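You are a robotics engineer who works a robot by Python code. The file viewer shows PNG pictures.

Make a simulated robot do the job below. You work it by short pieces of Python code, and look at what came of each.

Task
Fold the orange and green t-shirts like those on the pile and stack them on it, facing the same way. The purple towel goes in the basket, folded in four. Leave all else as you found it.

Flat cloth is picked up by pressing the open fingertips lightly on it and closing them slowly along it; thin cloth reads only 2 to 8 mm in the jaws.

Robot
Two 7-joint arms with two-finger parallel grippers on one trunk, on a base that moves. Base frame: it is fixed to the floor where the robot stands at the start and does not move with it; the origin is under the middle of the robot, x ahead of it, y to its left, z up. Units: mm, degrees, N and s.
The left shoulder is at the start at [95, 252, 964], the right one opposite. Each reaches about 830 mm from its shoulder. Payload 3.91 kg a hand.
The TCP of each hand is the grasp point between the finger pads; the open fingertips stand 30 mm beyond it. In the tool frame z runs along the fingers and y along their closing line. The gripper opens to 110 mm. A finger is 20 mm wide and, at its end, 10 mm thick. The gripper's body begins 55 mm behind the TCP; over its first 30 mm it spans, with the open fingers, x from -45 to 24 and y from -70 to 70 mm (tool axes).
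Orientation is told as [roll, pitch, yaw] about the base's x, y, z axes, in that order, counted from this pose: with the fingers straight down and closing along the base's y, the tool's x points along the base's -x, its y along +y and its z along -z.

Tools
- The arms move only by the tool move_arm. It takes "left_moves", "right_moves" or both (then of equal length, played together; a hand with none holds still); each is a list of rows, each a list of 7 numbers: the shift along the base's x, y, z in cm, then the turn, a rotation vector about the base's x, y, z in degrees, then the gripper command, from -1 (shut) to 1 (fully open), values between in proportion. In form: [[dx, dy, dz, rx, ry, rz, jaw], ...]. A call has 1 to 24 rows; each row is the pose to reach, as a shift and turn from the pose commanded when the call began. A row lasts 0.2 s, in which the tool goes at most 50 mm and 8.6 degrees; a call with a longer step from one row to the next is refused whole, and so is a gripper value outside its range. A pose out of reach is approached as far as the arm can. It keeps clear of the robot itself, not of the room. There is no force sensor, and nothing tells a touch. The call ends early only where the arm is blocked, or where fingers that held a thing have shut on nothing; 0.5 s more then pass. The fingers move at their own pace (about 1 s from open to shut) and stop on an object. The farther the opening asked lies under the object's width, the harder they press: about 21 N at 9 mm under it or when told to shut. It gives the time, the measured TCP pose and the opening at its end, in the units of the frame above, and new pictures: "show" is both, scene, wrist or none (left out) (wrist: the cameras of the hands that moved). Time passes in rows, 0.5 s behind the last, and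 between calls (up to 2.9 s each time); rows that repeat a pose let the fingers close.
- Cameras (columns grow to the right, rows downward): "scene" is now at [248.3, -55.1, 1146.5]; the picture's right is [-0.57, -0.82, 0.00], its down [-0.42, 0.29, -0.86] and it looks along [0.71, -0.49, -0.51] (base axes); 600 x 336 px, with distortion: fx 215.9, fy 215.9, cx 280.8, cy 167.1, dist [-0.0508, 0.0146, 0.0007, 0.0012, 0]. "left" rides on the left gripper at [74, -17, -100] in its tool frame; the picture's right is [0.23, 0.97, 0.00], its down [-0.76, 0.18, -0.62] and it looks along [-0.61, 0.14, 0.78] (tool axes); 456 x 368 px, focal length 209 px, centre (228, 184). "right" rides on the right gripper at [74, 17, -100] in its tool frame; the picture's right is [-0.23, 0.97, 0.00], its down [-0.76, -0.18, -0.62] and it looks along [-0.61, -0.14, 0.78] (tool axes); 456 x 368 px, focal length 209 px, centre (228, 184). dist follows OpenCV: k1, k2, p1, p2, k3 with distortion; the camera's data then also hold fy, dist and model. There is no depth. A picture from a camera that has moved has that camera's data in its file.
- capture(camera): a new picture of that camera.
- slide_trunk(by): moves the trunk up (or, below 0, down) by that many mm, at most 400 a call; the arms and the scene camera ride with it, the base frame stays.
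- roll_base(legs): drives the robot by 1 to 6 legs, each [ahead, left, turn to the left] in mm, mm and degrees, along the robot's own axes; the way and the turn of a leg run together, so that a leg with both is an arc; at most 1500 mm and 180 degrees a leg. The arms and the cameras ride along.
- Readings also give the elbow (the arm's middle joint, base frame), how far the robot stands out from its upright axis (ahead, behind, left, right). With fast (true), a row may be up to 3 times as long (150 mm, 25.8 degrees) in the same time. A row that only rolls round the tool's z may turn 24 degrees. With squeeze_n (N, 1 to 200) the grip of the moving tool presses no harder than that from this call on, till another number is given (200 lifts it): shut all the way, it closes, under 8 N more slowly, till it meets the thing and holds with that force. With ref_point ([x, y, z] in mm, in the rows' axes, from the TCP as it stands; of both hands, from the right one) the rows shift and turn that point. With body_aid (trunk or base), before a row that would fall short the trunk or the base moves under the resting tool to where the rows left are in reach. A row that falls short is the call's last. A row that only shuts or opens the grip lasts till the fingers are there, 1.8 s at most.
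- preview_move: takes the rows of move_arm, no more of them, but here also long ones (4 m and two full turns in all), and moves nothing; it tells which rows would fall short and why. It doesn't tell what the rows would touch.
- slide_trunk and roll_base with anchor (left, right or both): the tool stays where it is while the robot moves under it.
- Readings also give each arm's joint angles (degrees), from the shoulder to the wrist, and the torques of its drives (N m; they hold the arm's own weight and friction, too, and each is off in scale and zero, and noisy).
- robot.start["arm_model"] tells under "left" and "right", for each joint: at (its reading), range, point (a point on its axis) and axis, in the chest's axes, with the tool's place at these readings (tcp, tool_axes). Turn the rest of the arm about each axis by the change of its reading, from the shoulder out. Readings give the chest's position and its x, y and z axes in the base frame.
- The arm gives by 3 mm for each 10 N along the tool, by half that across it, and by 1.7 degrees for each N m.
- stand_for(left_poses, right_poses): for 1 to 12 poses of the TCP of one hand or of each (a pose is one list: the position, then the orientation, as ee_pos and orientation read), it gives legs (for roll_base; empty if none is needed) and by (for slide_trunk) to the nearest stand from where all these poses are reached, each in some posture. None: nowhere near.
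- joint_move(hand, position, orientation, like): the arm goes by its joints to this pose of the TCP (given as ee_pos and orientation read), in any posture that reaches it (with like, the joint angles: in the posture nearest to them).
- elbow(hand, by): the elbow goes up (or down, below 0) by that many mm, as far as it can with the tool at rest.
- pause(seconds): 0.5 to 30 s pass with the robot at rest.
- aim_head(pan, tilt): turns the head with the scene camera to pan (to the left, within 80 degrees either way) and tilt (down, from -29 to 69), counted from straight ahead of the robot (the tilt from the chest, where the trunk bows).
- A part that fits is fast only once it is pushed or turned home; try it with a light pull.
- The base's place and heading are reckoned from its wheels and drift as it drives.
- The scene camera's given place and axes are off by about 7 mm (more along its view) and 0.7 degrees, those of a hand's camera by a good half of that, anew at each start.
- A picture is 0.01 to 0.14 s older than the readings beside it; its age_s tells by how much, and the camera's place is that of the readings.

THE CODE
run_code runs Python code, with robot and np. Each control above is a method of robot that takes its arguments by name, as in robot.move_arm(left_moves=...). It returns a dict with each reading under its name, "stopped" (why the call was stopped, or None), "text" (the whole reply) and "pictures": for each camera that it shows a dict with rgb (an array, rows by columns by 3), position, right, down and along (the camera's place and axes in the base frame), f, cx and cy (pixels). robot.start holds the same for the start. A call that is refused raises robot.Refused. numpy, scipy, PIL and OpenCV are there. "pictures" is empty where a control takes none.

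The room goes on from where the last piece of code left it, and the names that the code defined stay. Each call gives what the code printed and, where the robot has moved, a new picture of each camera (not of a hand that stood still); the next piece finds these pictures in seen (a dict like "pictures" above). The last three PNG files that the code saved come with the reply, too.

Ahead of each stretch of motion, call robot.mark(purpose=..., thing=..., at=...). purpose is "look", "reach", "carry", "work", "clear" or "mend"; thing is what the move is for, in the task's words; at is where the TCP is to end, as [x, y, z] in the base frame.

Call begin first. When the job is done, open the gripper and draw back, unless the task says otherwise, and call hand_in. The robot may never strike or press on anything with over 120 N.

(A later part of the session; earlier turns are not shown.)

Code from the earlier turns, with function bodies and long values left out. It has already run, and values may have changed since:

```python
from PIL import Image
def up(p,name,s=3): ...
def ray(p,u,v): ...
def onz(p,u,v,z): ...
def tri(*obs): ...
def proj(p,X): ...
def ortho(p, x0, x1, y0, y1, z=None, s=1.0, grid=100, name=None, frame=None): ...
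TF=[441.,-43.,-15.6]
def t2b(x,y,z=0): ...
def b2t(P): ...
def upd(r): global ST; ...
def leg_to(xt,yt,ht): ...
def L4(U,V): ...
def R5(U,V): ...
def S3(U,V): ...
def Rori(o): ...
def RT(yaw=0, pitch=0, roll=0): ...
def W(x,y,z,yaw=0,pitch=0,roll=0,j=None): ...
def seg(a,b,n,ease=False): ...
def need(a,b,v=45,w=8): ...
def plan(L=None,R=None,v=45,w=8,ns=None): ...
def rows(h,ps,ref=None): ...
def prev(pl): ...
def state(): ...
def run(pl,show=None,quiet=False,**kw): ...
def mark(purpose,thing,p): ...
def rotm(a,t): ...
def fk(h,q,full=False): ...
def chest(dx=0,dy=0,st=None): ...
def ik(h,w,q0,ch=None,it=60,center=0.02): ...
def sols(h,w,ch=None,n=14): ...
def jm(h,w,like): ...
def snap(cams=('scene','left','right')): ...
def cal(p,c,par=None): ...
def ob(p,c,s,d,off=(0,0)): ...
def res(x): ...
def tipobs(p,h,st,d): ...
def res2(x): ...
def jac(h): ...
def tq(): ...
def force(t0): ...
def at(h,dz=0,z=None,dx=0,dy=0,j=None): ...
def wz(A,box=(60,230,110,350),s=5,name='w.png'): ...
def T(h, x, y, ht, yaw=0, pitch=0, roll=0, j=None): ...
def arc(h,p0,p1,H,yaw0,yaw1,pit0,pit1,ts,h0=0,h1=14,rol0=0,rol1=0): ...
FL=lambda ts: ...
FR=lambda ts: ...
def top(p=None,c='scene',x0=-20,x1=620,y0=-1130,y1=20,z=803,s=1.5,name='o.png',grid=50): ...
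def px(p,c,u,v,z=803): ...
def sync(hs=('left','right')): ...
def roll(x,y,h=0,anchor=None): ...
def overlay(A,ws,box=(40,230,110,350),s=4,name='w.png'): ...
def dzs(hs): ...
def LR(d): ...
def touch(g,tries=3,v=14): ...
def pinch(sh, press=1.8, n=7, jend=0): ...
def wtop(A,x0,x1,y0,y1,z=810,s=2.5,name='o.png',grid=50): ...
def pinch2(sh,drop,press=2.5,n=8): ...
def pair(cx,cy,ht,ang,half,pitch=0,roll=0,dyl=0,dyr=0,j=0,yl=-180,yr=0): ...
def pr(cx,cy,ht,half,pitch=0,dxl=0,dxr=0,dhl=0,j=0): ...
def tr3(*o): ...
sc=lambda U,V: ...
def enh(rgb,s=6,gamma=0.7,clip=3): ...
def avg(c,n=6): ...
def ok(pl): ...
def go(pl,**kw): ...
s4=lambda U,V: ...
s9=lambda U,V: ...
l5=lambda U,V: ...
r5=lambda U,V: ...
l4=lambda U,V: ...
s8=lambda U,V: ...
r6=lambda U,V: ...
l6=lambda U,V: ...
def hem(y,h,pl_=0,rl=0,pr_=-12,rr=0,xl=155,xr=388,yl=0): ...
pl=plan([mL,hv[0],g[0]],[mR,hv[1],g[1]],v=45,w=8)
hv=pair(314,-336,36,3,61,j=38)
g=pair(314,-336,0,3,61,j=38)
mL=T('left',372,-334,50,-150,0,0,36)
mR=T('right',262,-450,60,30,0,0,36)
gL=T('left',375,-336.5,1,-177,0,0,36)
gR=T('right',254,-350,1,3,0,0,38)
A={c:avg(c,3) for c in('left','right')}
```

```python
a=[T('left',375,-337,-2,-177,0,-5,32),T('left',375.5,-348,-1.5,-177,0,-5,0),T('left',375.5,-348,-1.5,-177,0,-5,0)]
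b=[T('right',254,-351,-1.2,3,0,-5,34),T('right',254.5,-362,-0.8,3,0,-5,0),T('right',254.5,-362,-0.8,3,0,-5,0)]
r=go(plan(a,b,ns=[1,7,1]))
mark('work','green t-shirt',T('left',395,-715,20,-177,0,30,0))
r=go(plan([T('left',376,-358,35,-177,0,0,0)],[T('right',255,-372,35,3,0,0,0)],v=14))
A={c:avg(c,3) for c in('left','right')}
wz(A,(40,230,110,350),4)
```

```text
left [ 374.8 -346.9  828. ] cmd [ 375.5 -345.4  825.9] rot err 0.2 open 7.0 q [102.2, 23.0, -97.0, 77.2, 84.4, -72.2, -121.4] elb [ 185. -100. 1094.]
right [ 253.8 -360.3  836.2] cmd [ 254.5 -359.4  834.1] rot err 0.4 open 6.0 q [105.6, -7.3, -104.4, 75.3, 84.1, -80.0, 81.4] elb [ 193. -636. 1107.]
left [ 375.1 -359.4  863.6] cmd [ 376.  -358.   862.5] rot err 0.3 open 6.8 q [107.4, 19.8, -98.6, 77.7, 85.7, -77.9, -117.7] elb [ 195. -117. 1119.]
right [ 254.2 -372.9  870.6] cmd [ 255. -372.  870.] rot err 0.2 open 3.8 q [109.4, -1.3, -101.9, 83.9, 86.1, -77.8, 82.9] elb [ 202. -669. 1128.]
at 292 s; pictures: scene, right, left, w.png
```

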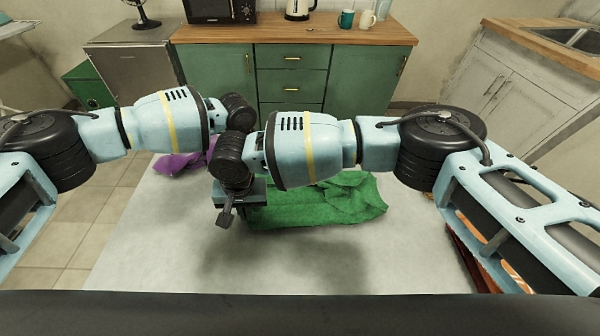

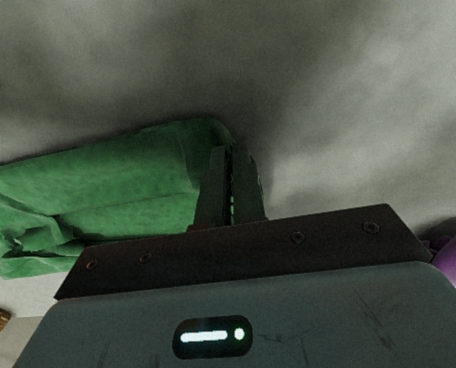

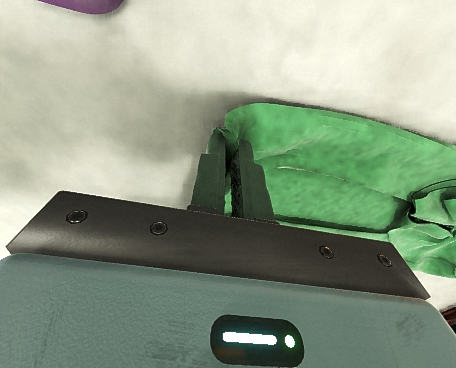

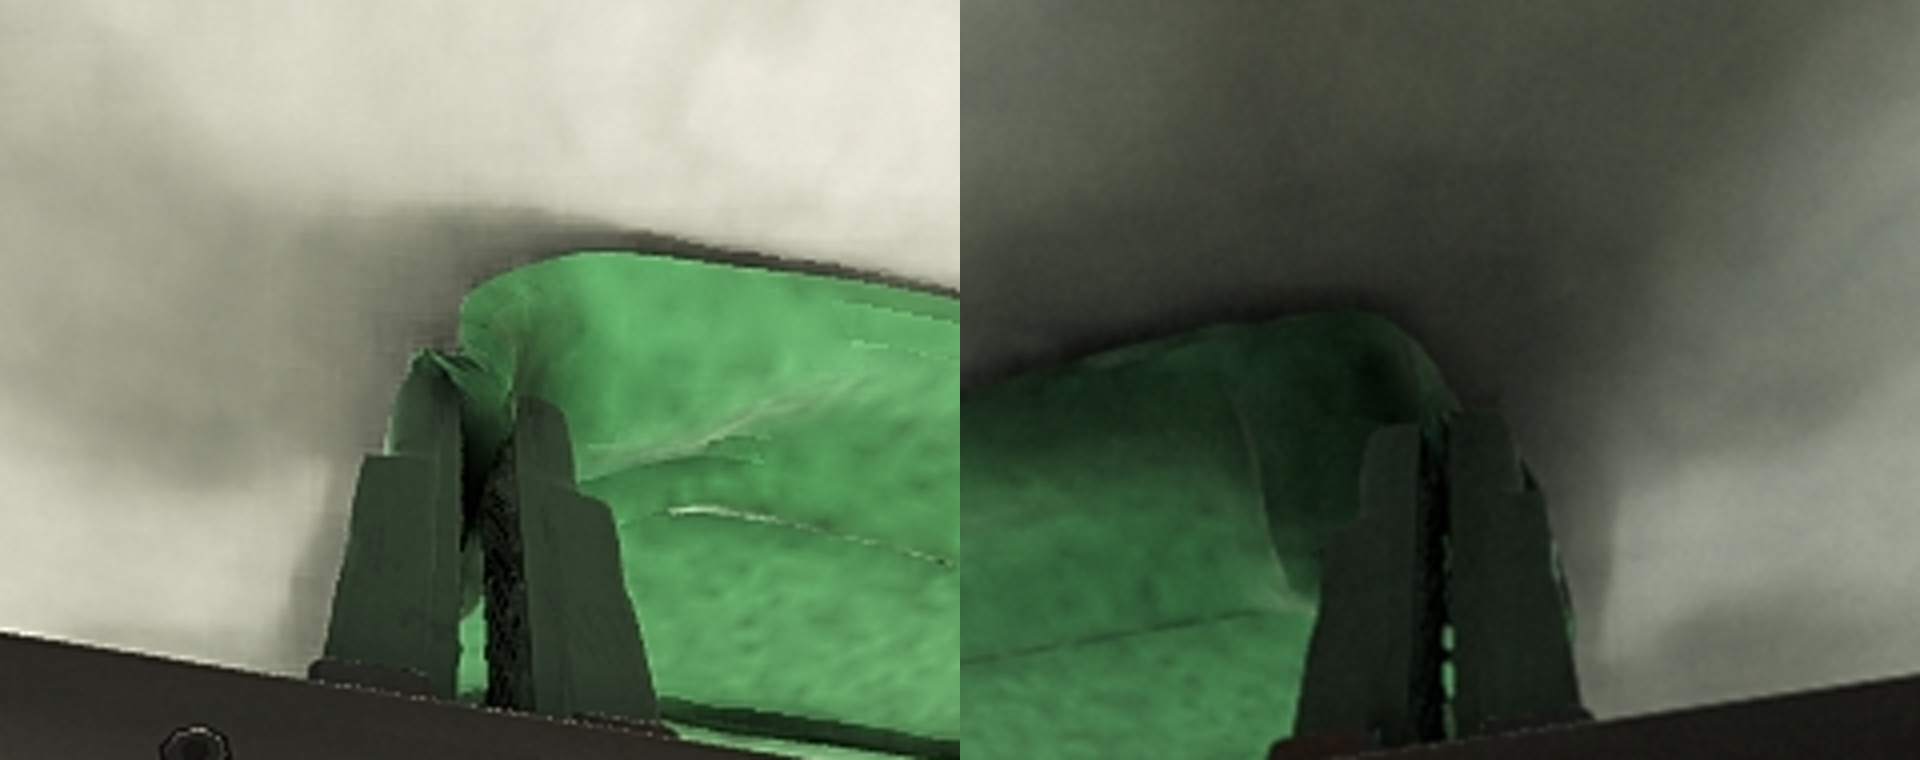

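```python
def hp(cx,y,h,rl,j=0,off=-12,ang=3,half=61): return pair(cx,y,h,ang,half,0,rl,0,off,j)
ws=[hp(317,-385,70,4),hp(321,-420,92,8),hp(325,-455,100,12)]
r=go(plan([w[0] for w in ws],[w[1] for w in ws],v=30,w=6),quiet=True)
r=roll(-178,-612)
state()
A={c:avg(c,4) for c in('scene','left','right')}
top(A['scene'],x0=150,x1=560,y0=-800,y1=-400,s=3);
wz(A,(0,250,0,456),2)
```

```text
base [-183.8 -613.9  -15.9] None
left [ 387.4 -621.7  927.3] cmd [ 387.4 -621.7  927.3] rot err 0.0 open 6.5 q [113.1, -3.1, -98.0, 56.5, 87.2, -92.8, -116.9] elb [ 207. -410. 1151.]
right [ 266.7 -639.6  934.7] cmd [ 266.7 -639.6  934.7] rot err 0.0 open 3.8 q [112.8, 24.0, -95.3, 105.2, 88.8, -72.8, 77.8] elb [ 189. -975. 1151.]
at 296 s; pictures: scene, right, left, o.png, w.png
```

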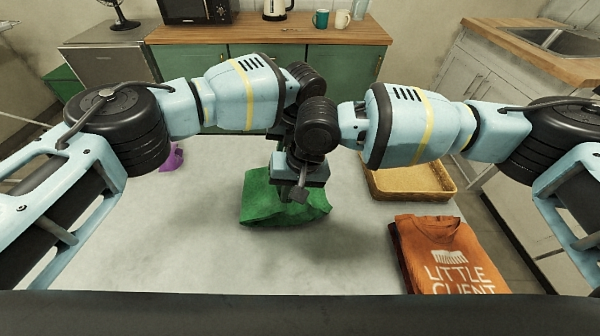

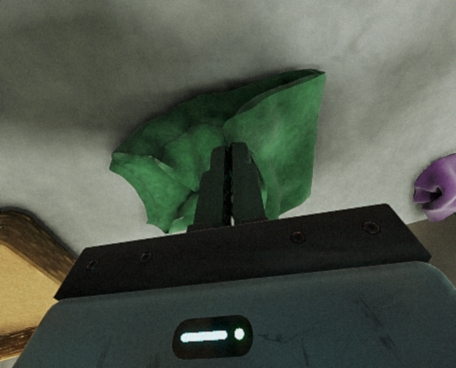

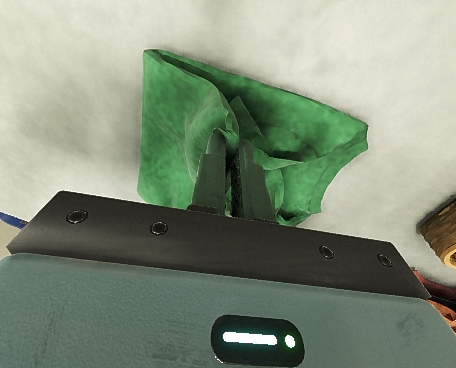

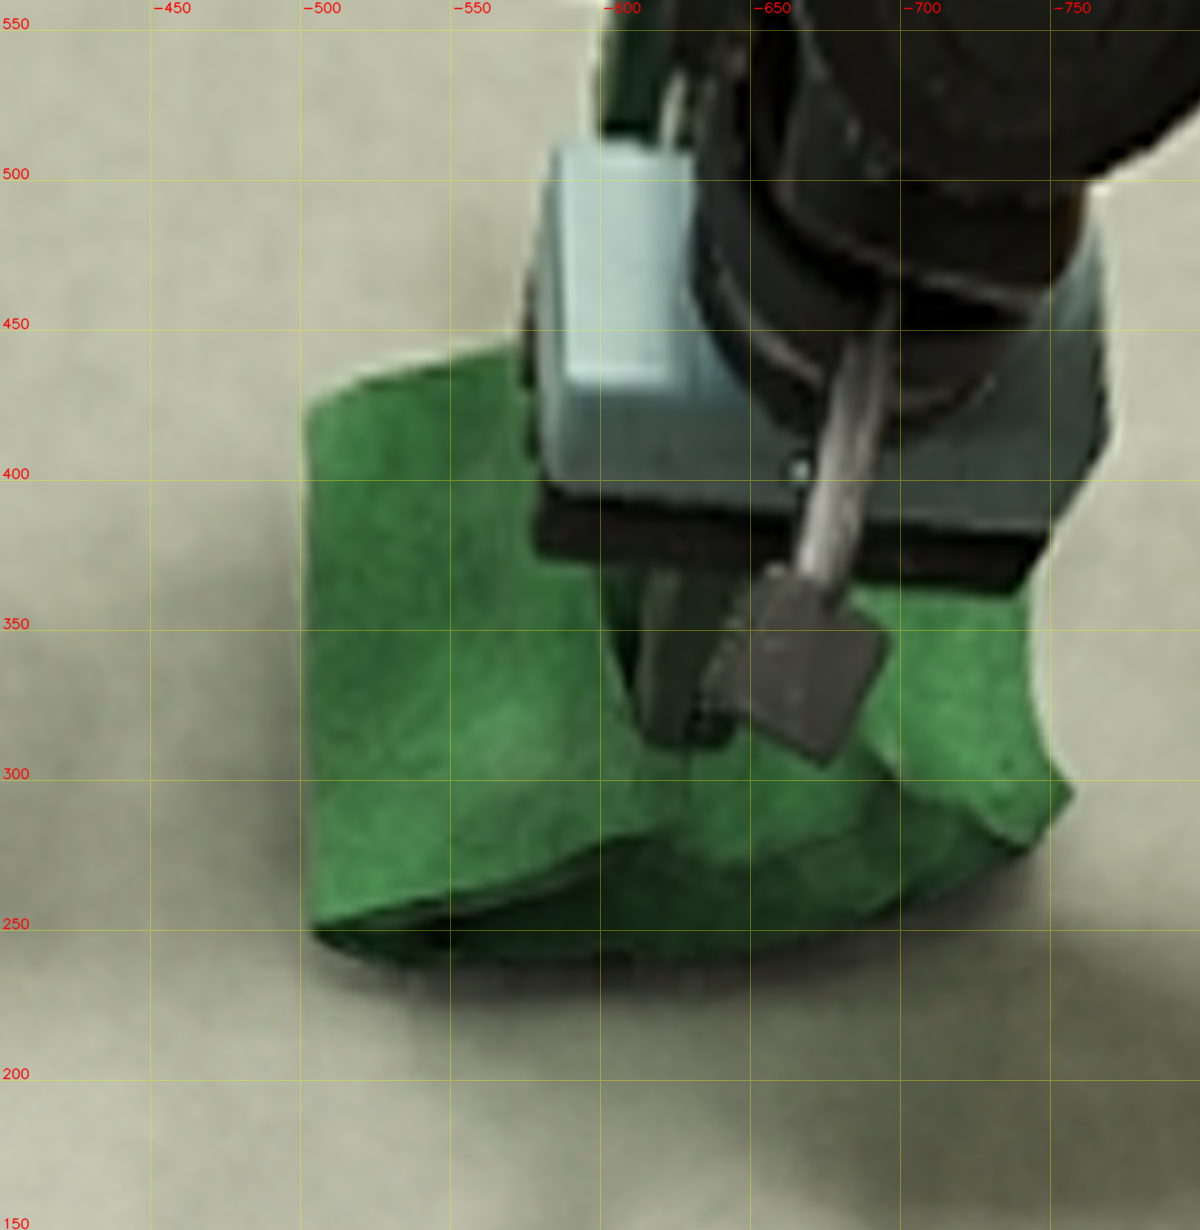

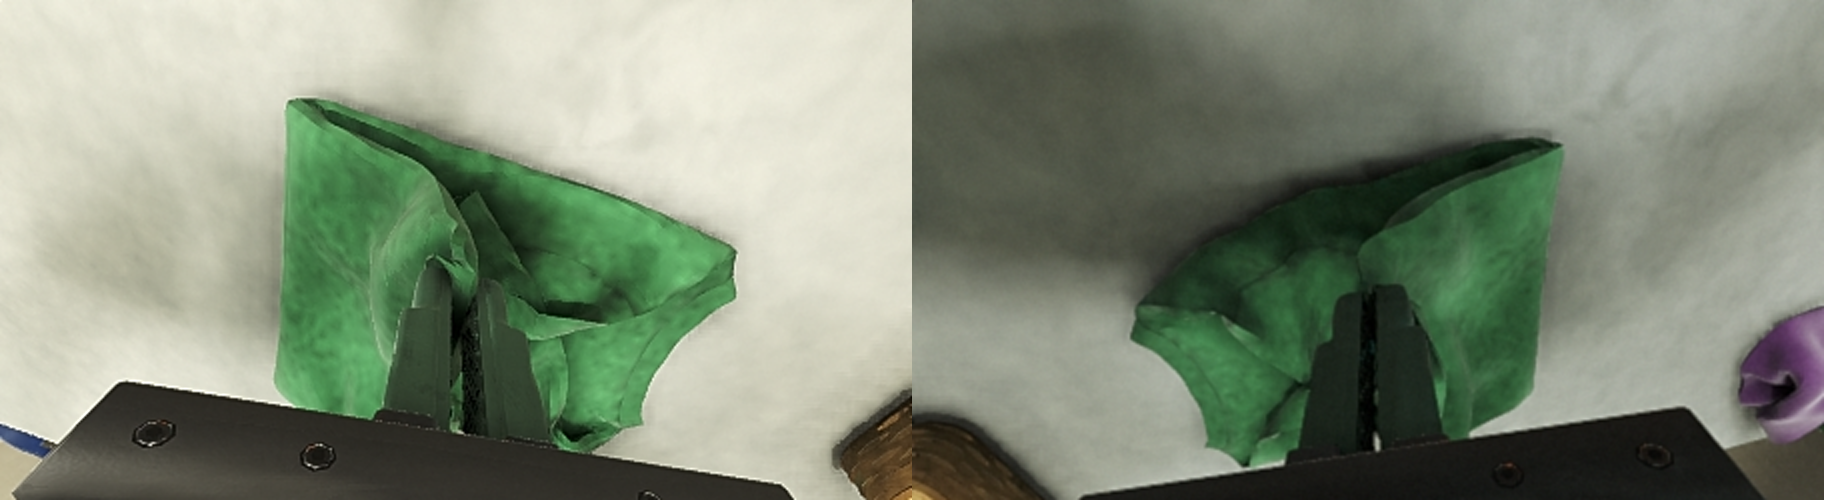

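```python
for nm,u,v,z in(('far crease',290,102,812),('far sh',735,252,810),('far neck',735,297,802),('near neck',640,425,802),('near crease',277,388,812)): print('L',nm,px(A['left'],'left',u/2,v/2,z))
for nm,u,v,z in(('near crease',1561,146,819),('near sh',1140,305,817),('near neck',1133,337,809),('far neck',1206,446,809),('far crease',1532,395,819)): print('R',nm,px(A['right'],'right',(u-912)/2,v/2,z))
```

```text
L far crease [ 411.6 -507.5  812. ]
L far sh [ 415.6 -732.8  810. ]
L far neck [ 393.6 -751.5  802. ]
L near neck [ 294.4 -754.9  802. ]
L near crease [ 221.4 -504.4  812. ]
R near crease [ 250.2 -512.7  819. ]
R near sh [ 278.7 -743.8  817. ]
R near neck [ 299.4 -760.4  809. ]
R far neck [ 395.4 -758.1  809. ]
R far crease [ 422.9 -515.7  819. ]
at 296 s; pictures: none, as the robot has not moved
```

```python
ws=[hp(333,-652,80,20,off=-8),hp(337,-678,52,27,off=-6),hp(339,-690,24,30,off=-6)]
r=go(plan([w[0] for w in ws],[w[1] for w in ws],v=22,w=6))
A={c:avg(c,4) for c in('scene','left','right')}
top(A['scene'],x0=150,x1=560,y0=-800,y1=-400,s=3);
wz(A,(0,250,0,456),2)
```

```text
left hand would fall short: row 2, 3, 4, 5, 6 (row 2: the arm would meet the robot's body; short by 8.0 mm and 2.0 degrees; no clear posture reaches the last pose from here; it does with the base 0.0 mm ahead and -100.0 to the left and the trunk moved by -300.0; with body_aid the robot looks for a place from which the rows are in reach)
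Traceback (most recent call last):
  File "code113", line 2, in <module>
    r=go(plan([w[0] for w in ws],[w[1] for w in ws],v=22,w=6))
  File "code55", line 11, in go
    raise Exception('not run')
Exception: not run
at 296 s; pictures: scene
```

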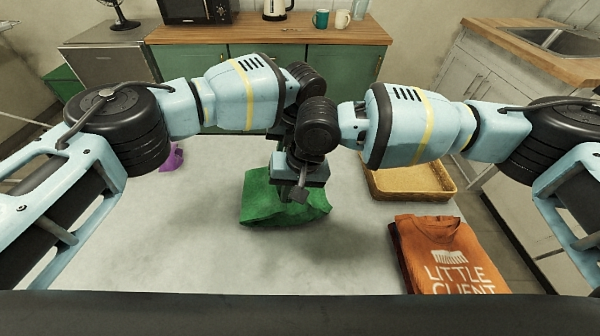

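```python
r=roll(-183,-735,anchor='both');state()
ws=[hp(333,-652,80,18,off=-8),hp(337,-678,52,23,off=-6),hp(339,-690,24,26,off=-6)]
r=go(plan([w[0] for w in ws],[w[1] for w in ws],v=22,w=6))
A={c:avg(c,4) for c in('scene','left','right')}
top(A['scene'],x0=150,x1=560,y0=-850,y1=-450,s=3);
wz(A,(0,250,0,456),2)
```

```text
base [-182.9 -735.3  -15.7] None
left [ 387.5 -626.9  927. ] cmd [ 387.5 -626.9  927. ] rot err 0.0 open 6.5 q [114.4, 16.8, -98.7, 75.8, 85.9, -91.6, -117.4] elb [ 204. -420. 1157.]
right [ 267.3 -644.3  934.5] cmd [ 267.3 -644.3  934.5] rot err 0.0 open 3.8 q [112.1, 4.0, -94.3, 88.8, 88.8, -73.6, 81.5] elb [ 209. -986. 1146.]
left [ 400.1 -699.7  848.9] cmd [ 399.9 -700.   848.5] rot err 0.2 open 6.5 q [105.6, -8.6, -106.0, 43.2, 79.3, -94.6, -122.6] elb [ 197. -566. 1104.]
right [ 278.2 -713.   856.4] cmd [ 278.4 -712.3  856. ] rot err 0.1 open 3.5 q [100.4, 21.4, -95.5, 97.5, 82.0, -56.2, 72.1] elb [  185. -1085.  1081.]
at 303 s; pictures: scene, right, left, o.png, w.png
```

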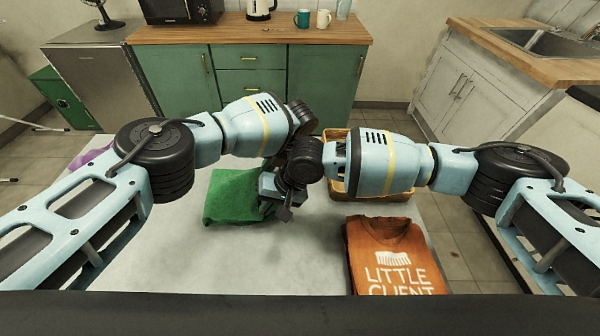

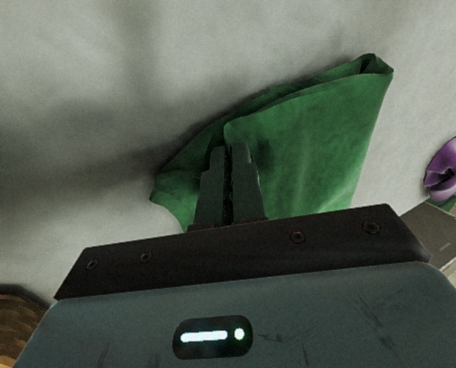

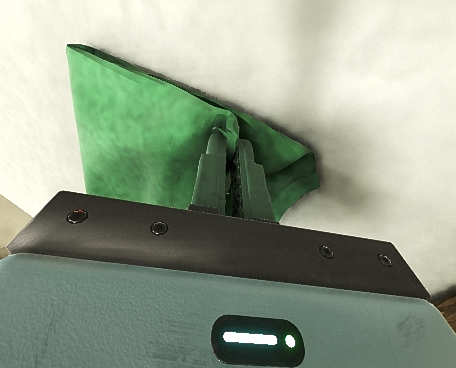

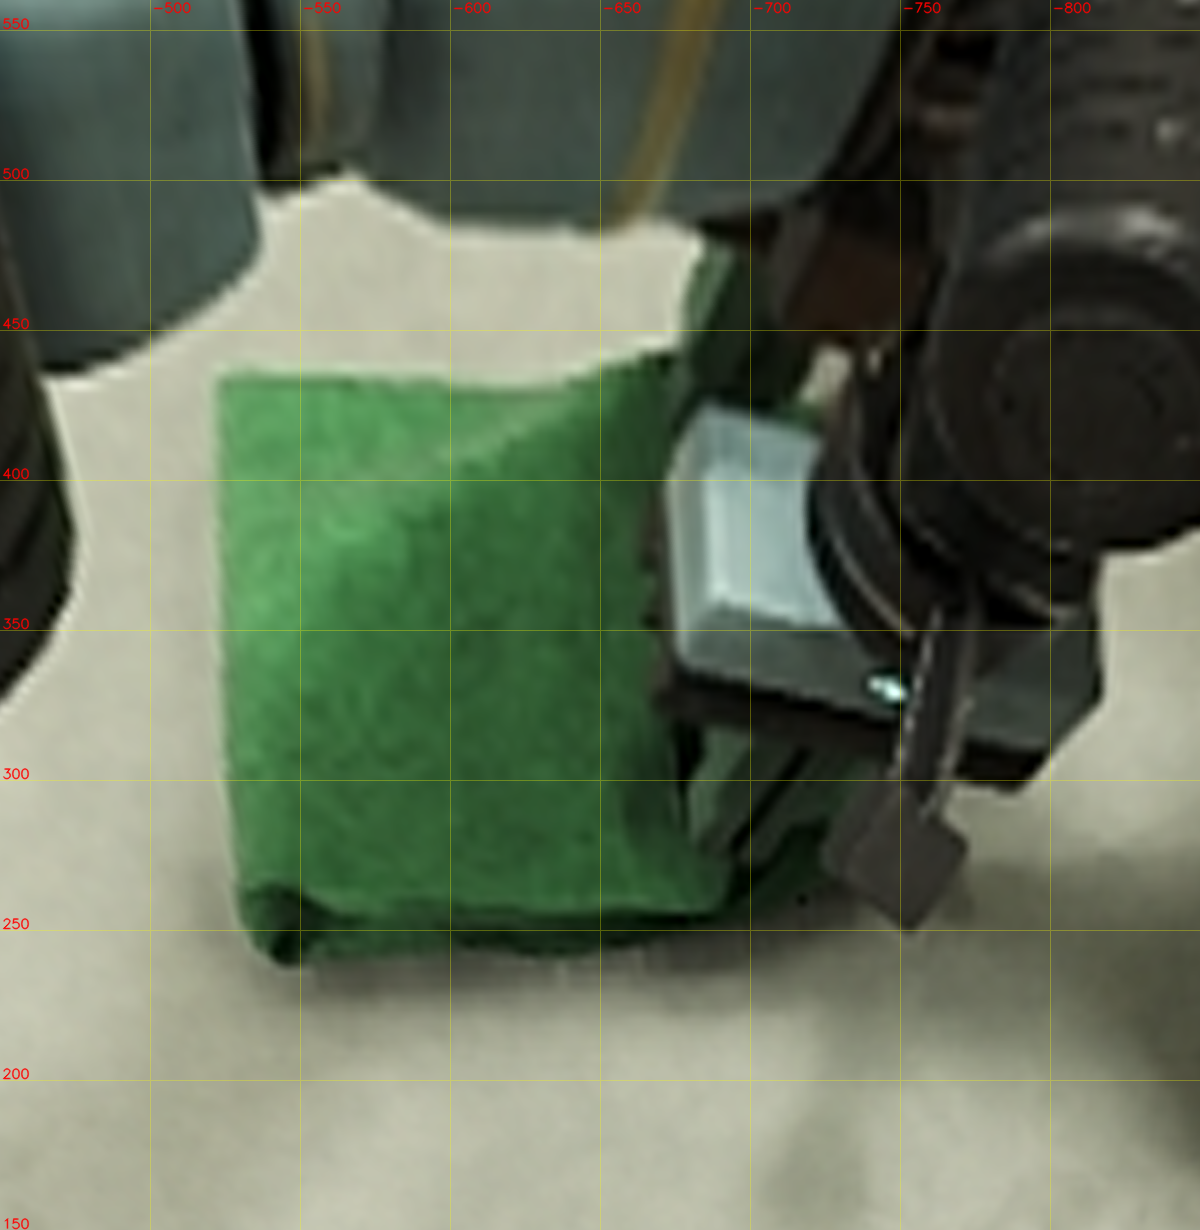

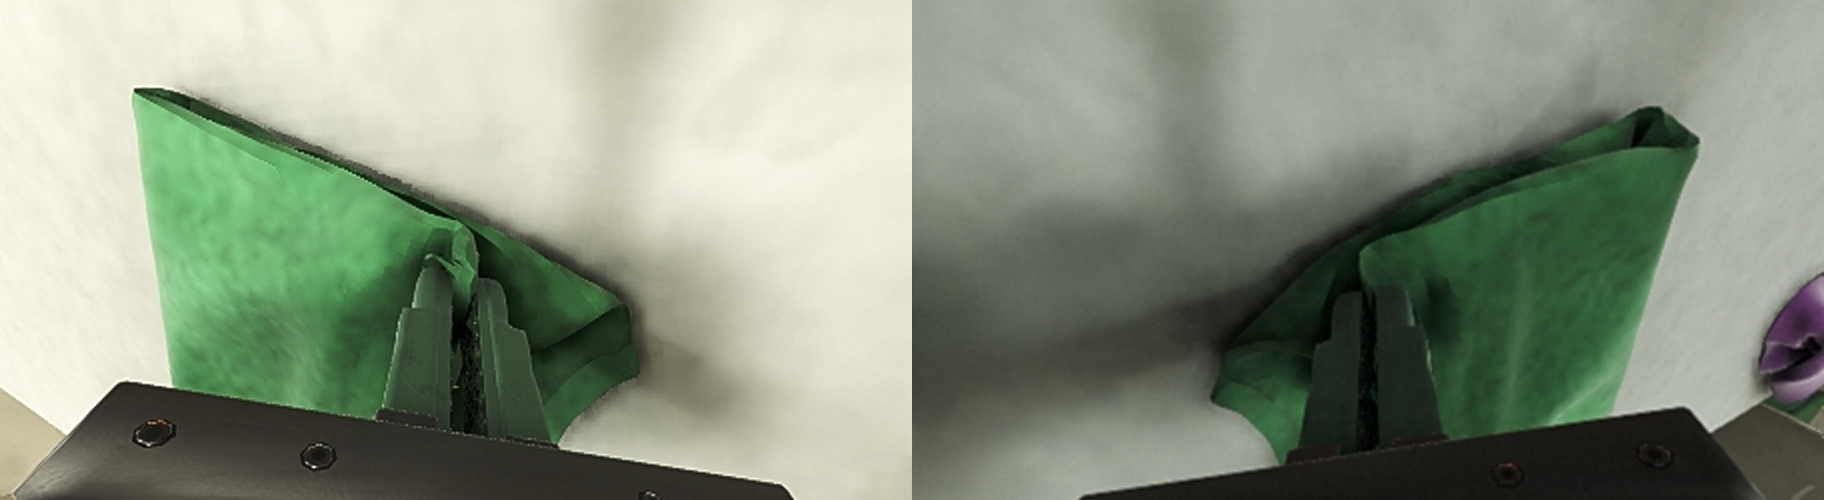

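```python
state()
A={c:avg(c,4) for c in('scene','left','right')}
for nm,u,v,z in(('far crease',135,92,815),('far sh',628,308,810),('far neck',639,372,802)): print('L',nm,px(A['left'],'left',u/2,v/2,z))
for nm,u,v,z in(('near crease',1698,145,828),('near crease low',1652,107,810),('near sh',1227,352,817),('near neck',1212,400,809)): print('R',nm,px(A['right'],'right',(u-912)/2,v/2,z))
wz(A,(0,250,0,456),2)
```

```text
left [ 400.1 -699.7  848.9] cmd [ 399.9 -700.   848.5] rot err 0.2 open 6.5 q [105.6, -8.6, -106.0, 43.2, 79.3, -94.6, -122.6] elb [ 197. -566. 1104.]
right [ 278.2 -713.   856.4] cmd [ 278.4 -712.3  856. ] rot err 0.1 open 3.5 q [100.4, 21.4, -95.5, 97.5, 82.0, -56.2, 72.1] elb [  185. -1085.  1081.]
L far crease [ 415.6 -527.   815. ]
L far sh [ 419.3 -739.9  810. ]
L far neck [ 396.6 -756.   802. ]
R near crease [ 261.  -540.6  828. ]
R near crease low [ 245.6 -549.7  810. ]
R near sh [ 278.5 -752.2  817. ]
R near neck [ 300.6 -765.3  809. ]
at 303 s; pictures: w.png
```

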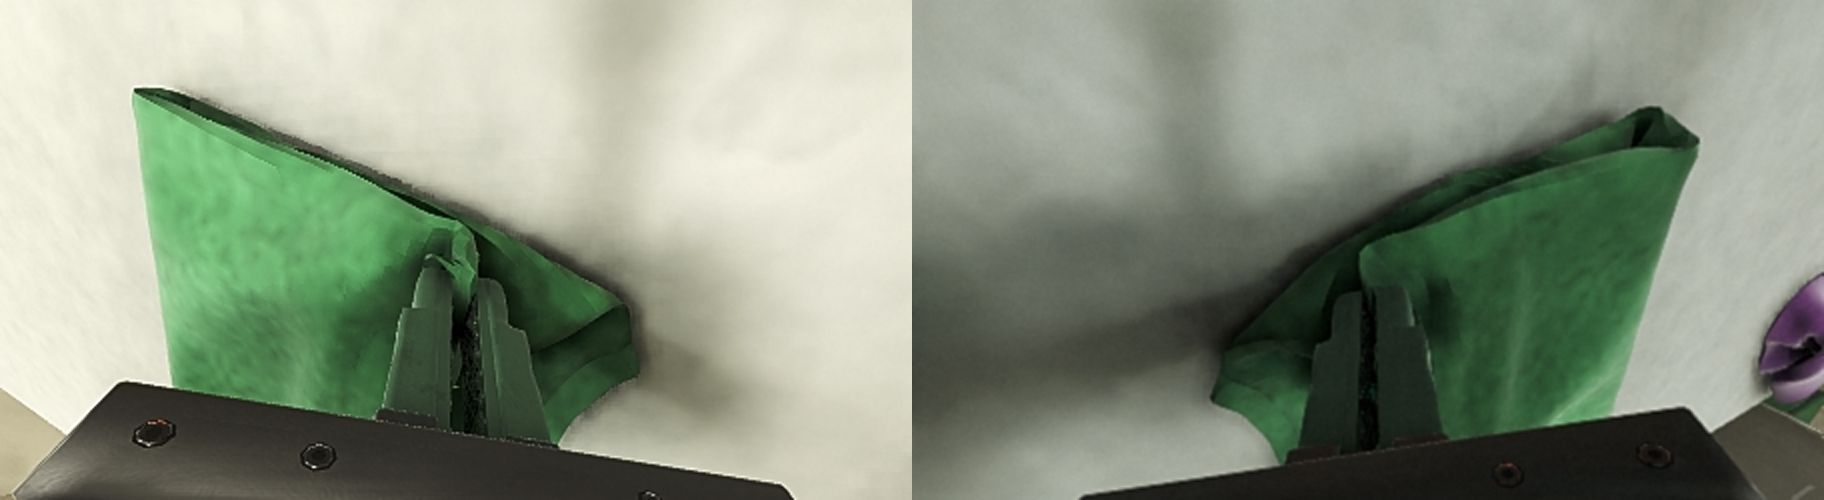

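```python
ws=[hp(339,-693,17,26,off=-7),hp(339,-694,17,25,20,off=-7),hp(341,-730,15,13,20,off=-7),hp(345,-738,45,12,44,off=-7)]
mark('clear','green t-shirt',ws[-1][0])
r=go(plan([w[0] for w in ws],[w[1] for w in ws],v=[20,20,12,20],w=6,ns=[1,2,0,3]))
A={c:avg(c,4) for c in('scene','left','right')}
wtop(A,220,460,-800,-560,z=810,s=3.5,grid=25)
wz(A,(0,250,0,456),2)
```

```text
left [ 406.  -741.5  871.8] cmd [ 405.9 -741.   871.8] rot err 0.4 open 43.5 q [107.5, -7.2, -100.0, 45.0, 84.2, -88.5, -123.3] elb [ 201. -559. 1117.]
right [ 284.2 -755.9  880.1] cmd [ 284.4 -754.4  879.3] rot err 0.3 open 43.5 q [106.8, 21.4, -97.0, 98.4, 84.5, -69.6, 74.0] elb [  192. -1085.  1116.]
at 305 s; pictures: scene, right, left, o.png, w.png
```

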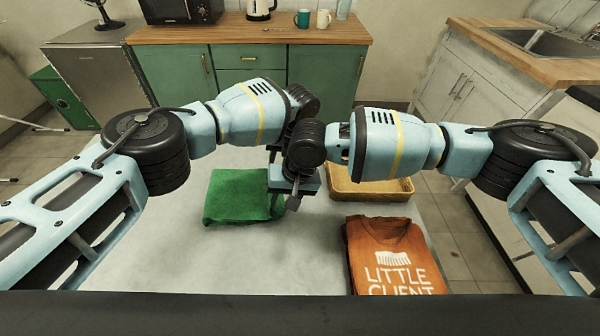

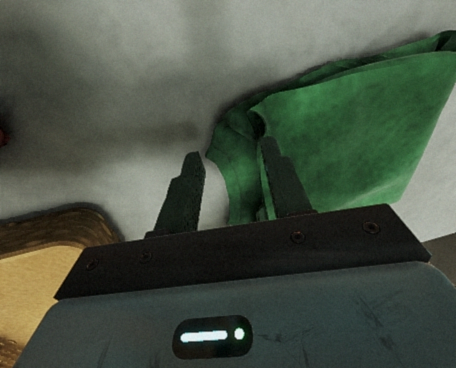

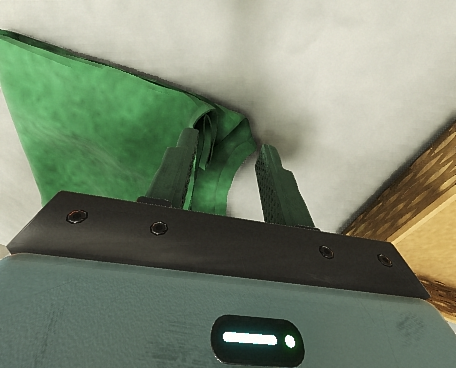

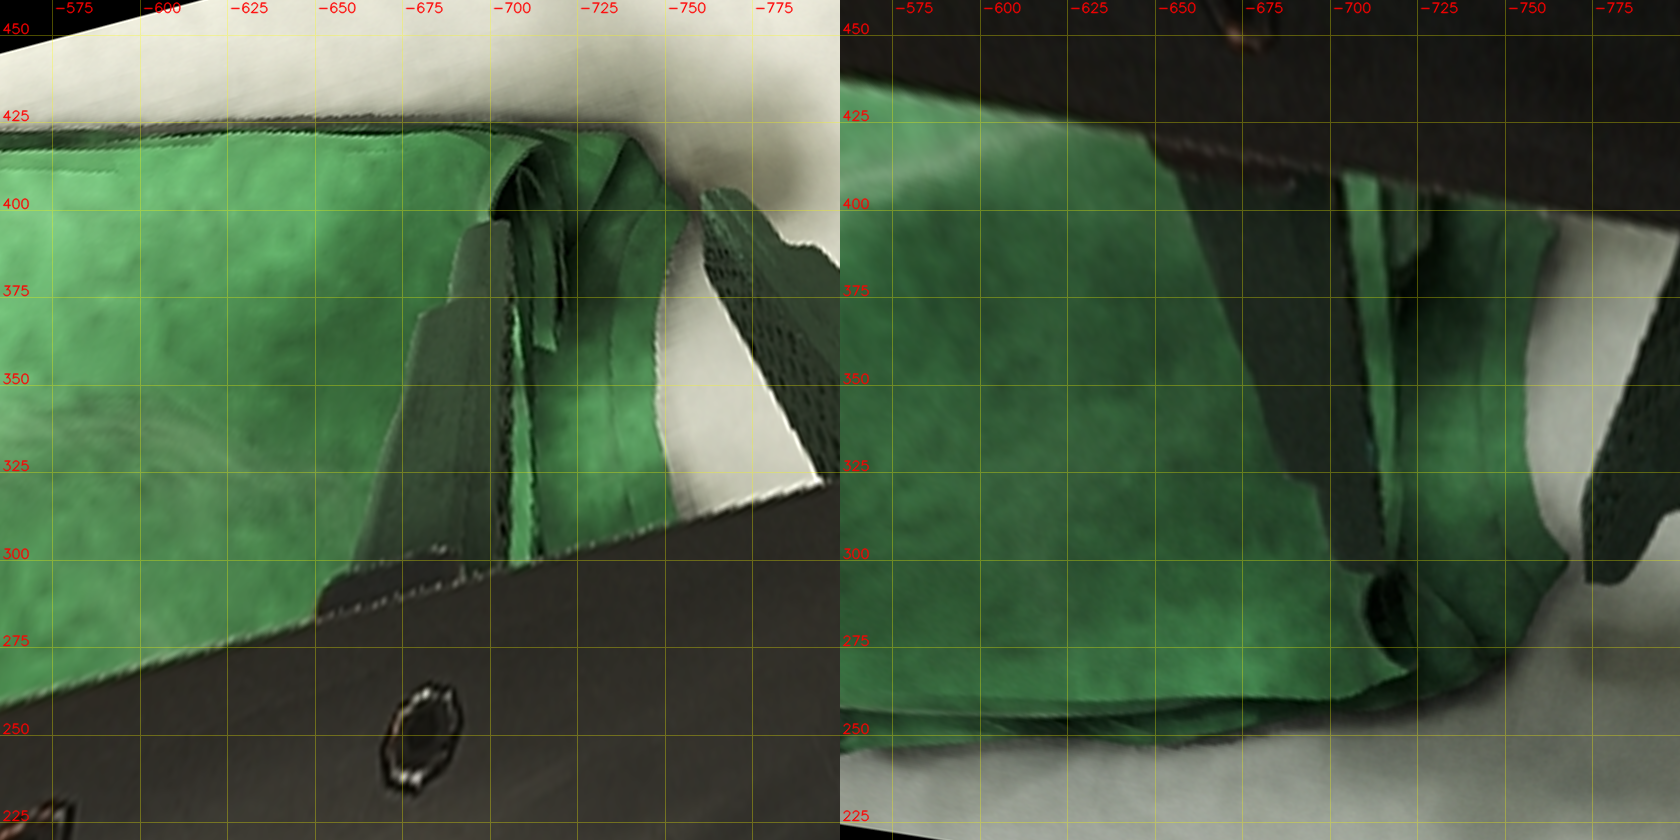

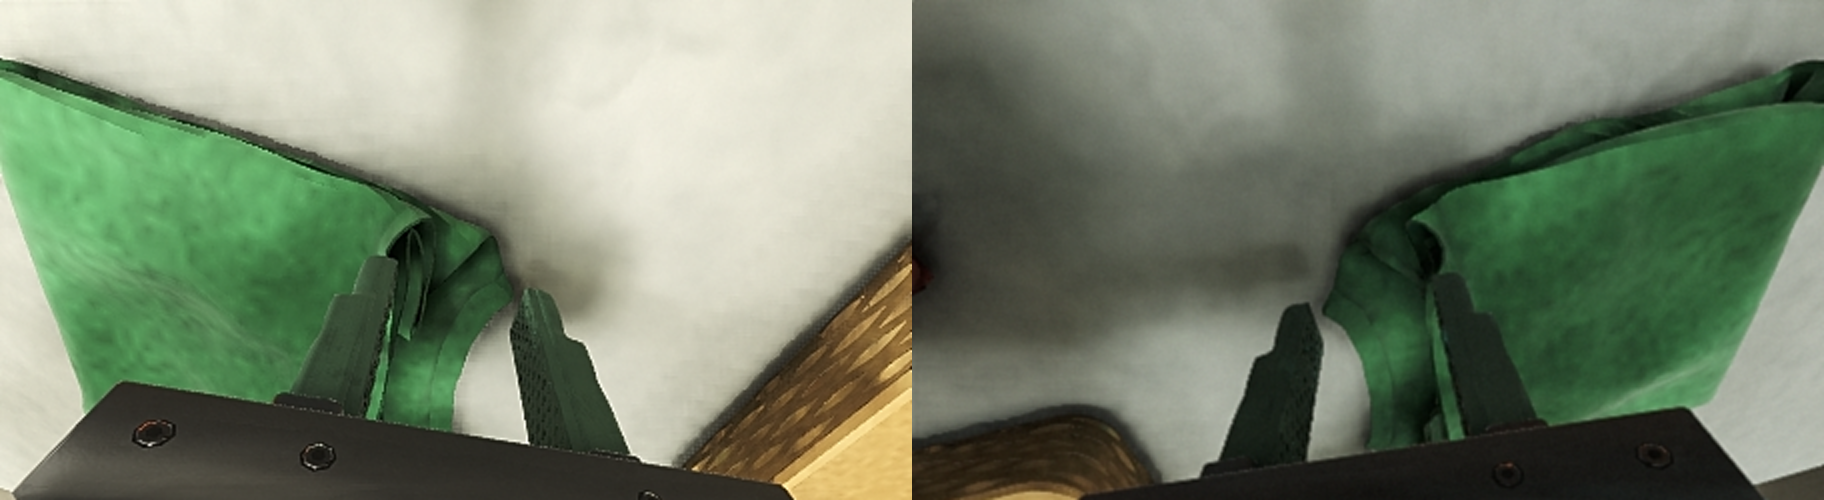

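```python
gL=T('left',408,-724,6.5,-177,0,12,57);gR=T('right',281,-733,6.5,3,0,12,57)
mark('reach','green t-shirt',gL)
r=go(plan([T('left',408,-725,30,-177,0,12,57)],[T('right',281,-734,30,3,0,12,57)],v=20),quiet=True)
touch(dict(left=gL,right=gR))
A={c:avg(c,3) for c in('left','right')}
wz(A,(40,230,110,350),4);state()
```

```text
dz {'left': np.float64(-0.0), 'right': np.float64(0.1)} {'left': 833.3, 'right': 840.9}
dz {'left': np.float64(0.9), 'right': np.float64(1.4)} {'left': 831.7, 'right': 839.7}
dz {'left': np.float64(3.3), 'right': np.float64(1.4)} {'left': 831.6, 'right': 839.7}
left [ 408.1 -730.2  831.6] cmd [ 408.  -730.2  828.3] rot err 0.2 open 56.0 q [103.3, -7.3, -100.8, 42.0, 81.9, -85.1, -125.2] elb [ 196. -560. 1093.]
right [ 281.6 -740.1  839.7] cmd [ 281.  -739.2  838.3] rot err 0.1 open 57.0 q [103.6, 18.1, -99.9, 94.6, 81.2, -66.1, 74.6] elb [  193. -1068.  1096.]
at 308 s; pictures: scene, right, left, w.png
```

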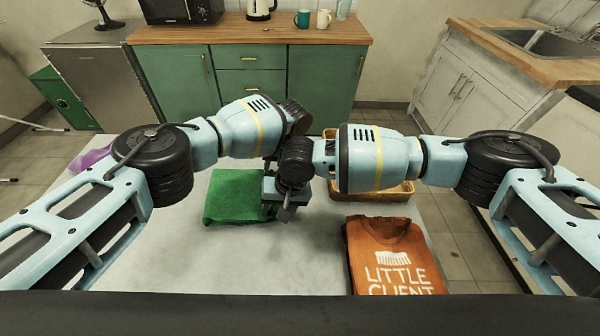

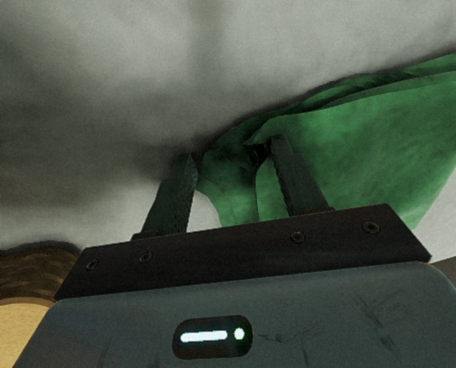

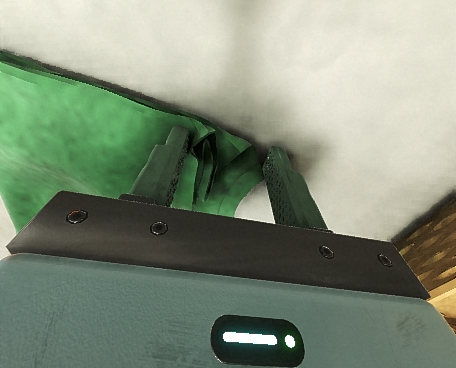

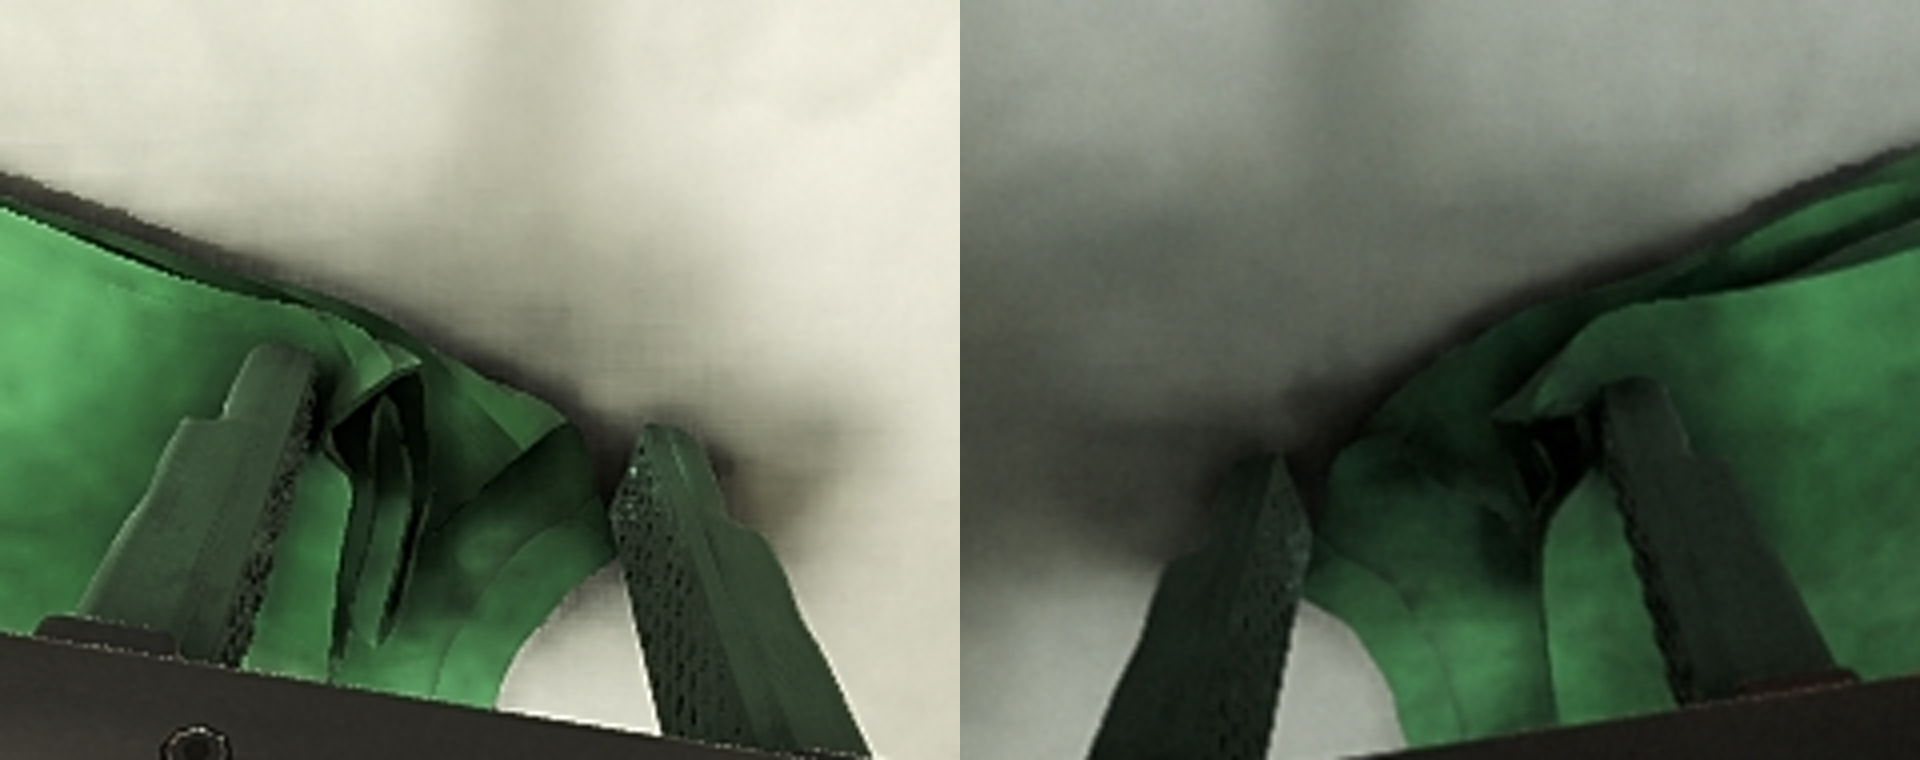

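```python
r=pinch2({'left':(-1.2,23),'right':(-1.2,23)},{'left':4.8,'right':4.8},press=2.3,n=10)
mark('carry','green t-shirt',T('left',214,-902,80,-90,30,0,0))
r=go(plan([T('left',406,-696,32,-177,0,8,0)],[T('right',279,-705,32,3,0,8,0)],v=12))
A={c:avg(c,3) for c in('left','right','scene')}
wz(A,(40,230,110,350),4)
Image.fromarray(enh(A['scene']['rgb'][150:240,190:320],9,clip=2)).save('s.png')
```

```text
left [ 406.3 -709.5  830.6] cmd [ 406.8 -707.2  824.5] rot err 0.3 open 8.8 q [103.6, -2.6, -100.6, 48.1, 81.0, -85.0, -123.6] elb [ 201. -533. 1094.]
right [ 279.9 -718.3  838.5] cmd [ 279.8 -716.2  832.6] rot err 0.3 open 8.5 q [103.0, 14.5, -99.4, 92.1, 80.5, -66.4, 75.7] elb [  197. -1047.  1092.]
left [ 406.2 -700.5  858.3] cmd [ 406.  -700.2  859.2] rot err 0.3 open 8.0 q [106.9, 3.0, -99.3, 56.6, 84.0, -84.5, -121.7] elb [ 207. -501. 1112.]
right [ 279.1 -710.6  867.7] cmd [ 279.  -709.2  866.7] rot err 0.1 open 7.5 q [107.3, 11.8, -99.2, 92.1, 83.7, -71.6, 78.0] elb [  204. -1031.  1115.]
at 312 s; pictures: scene, right, left, w.png, s.png
```

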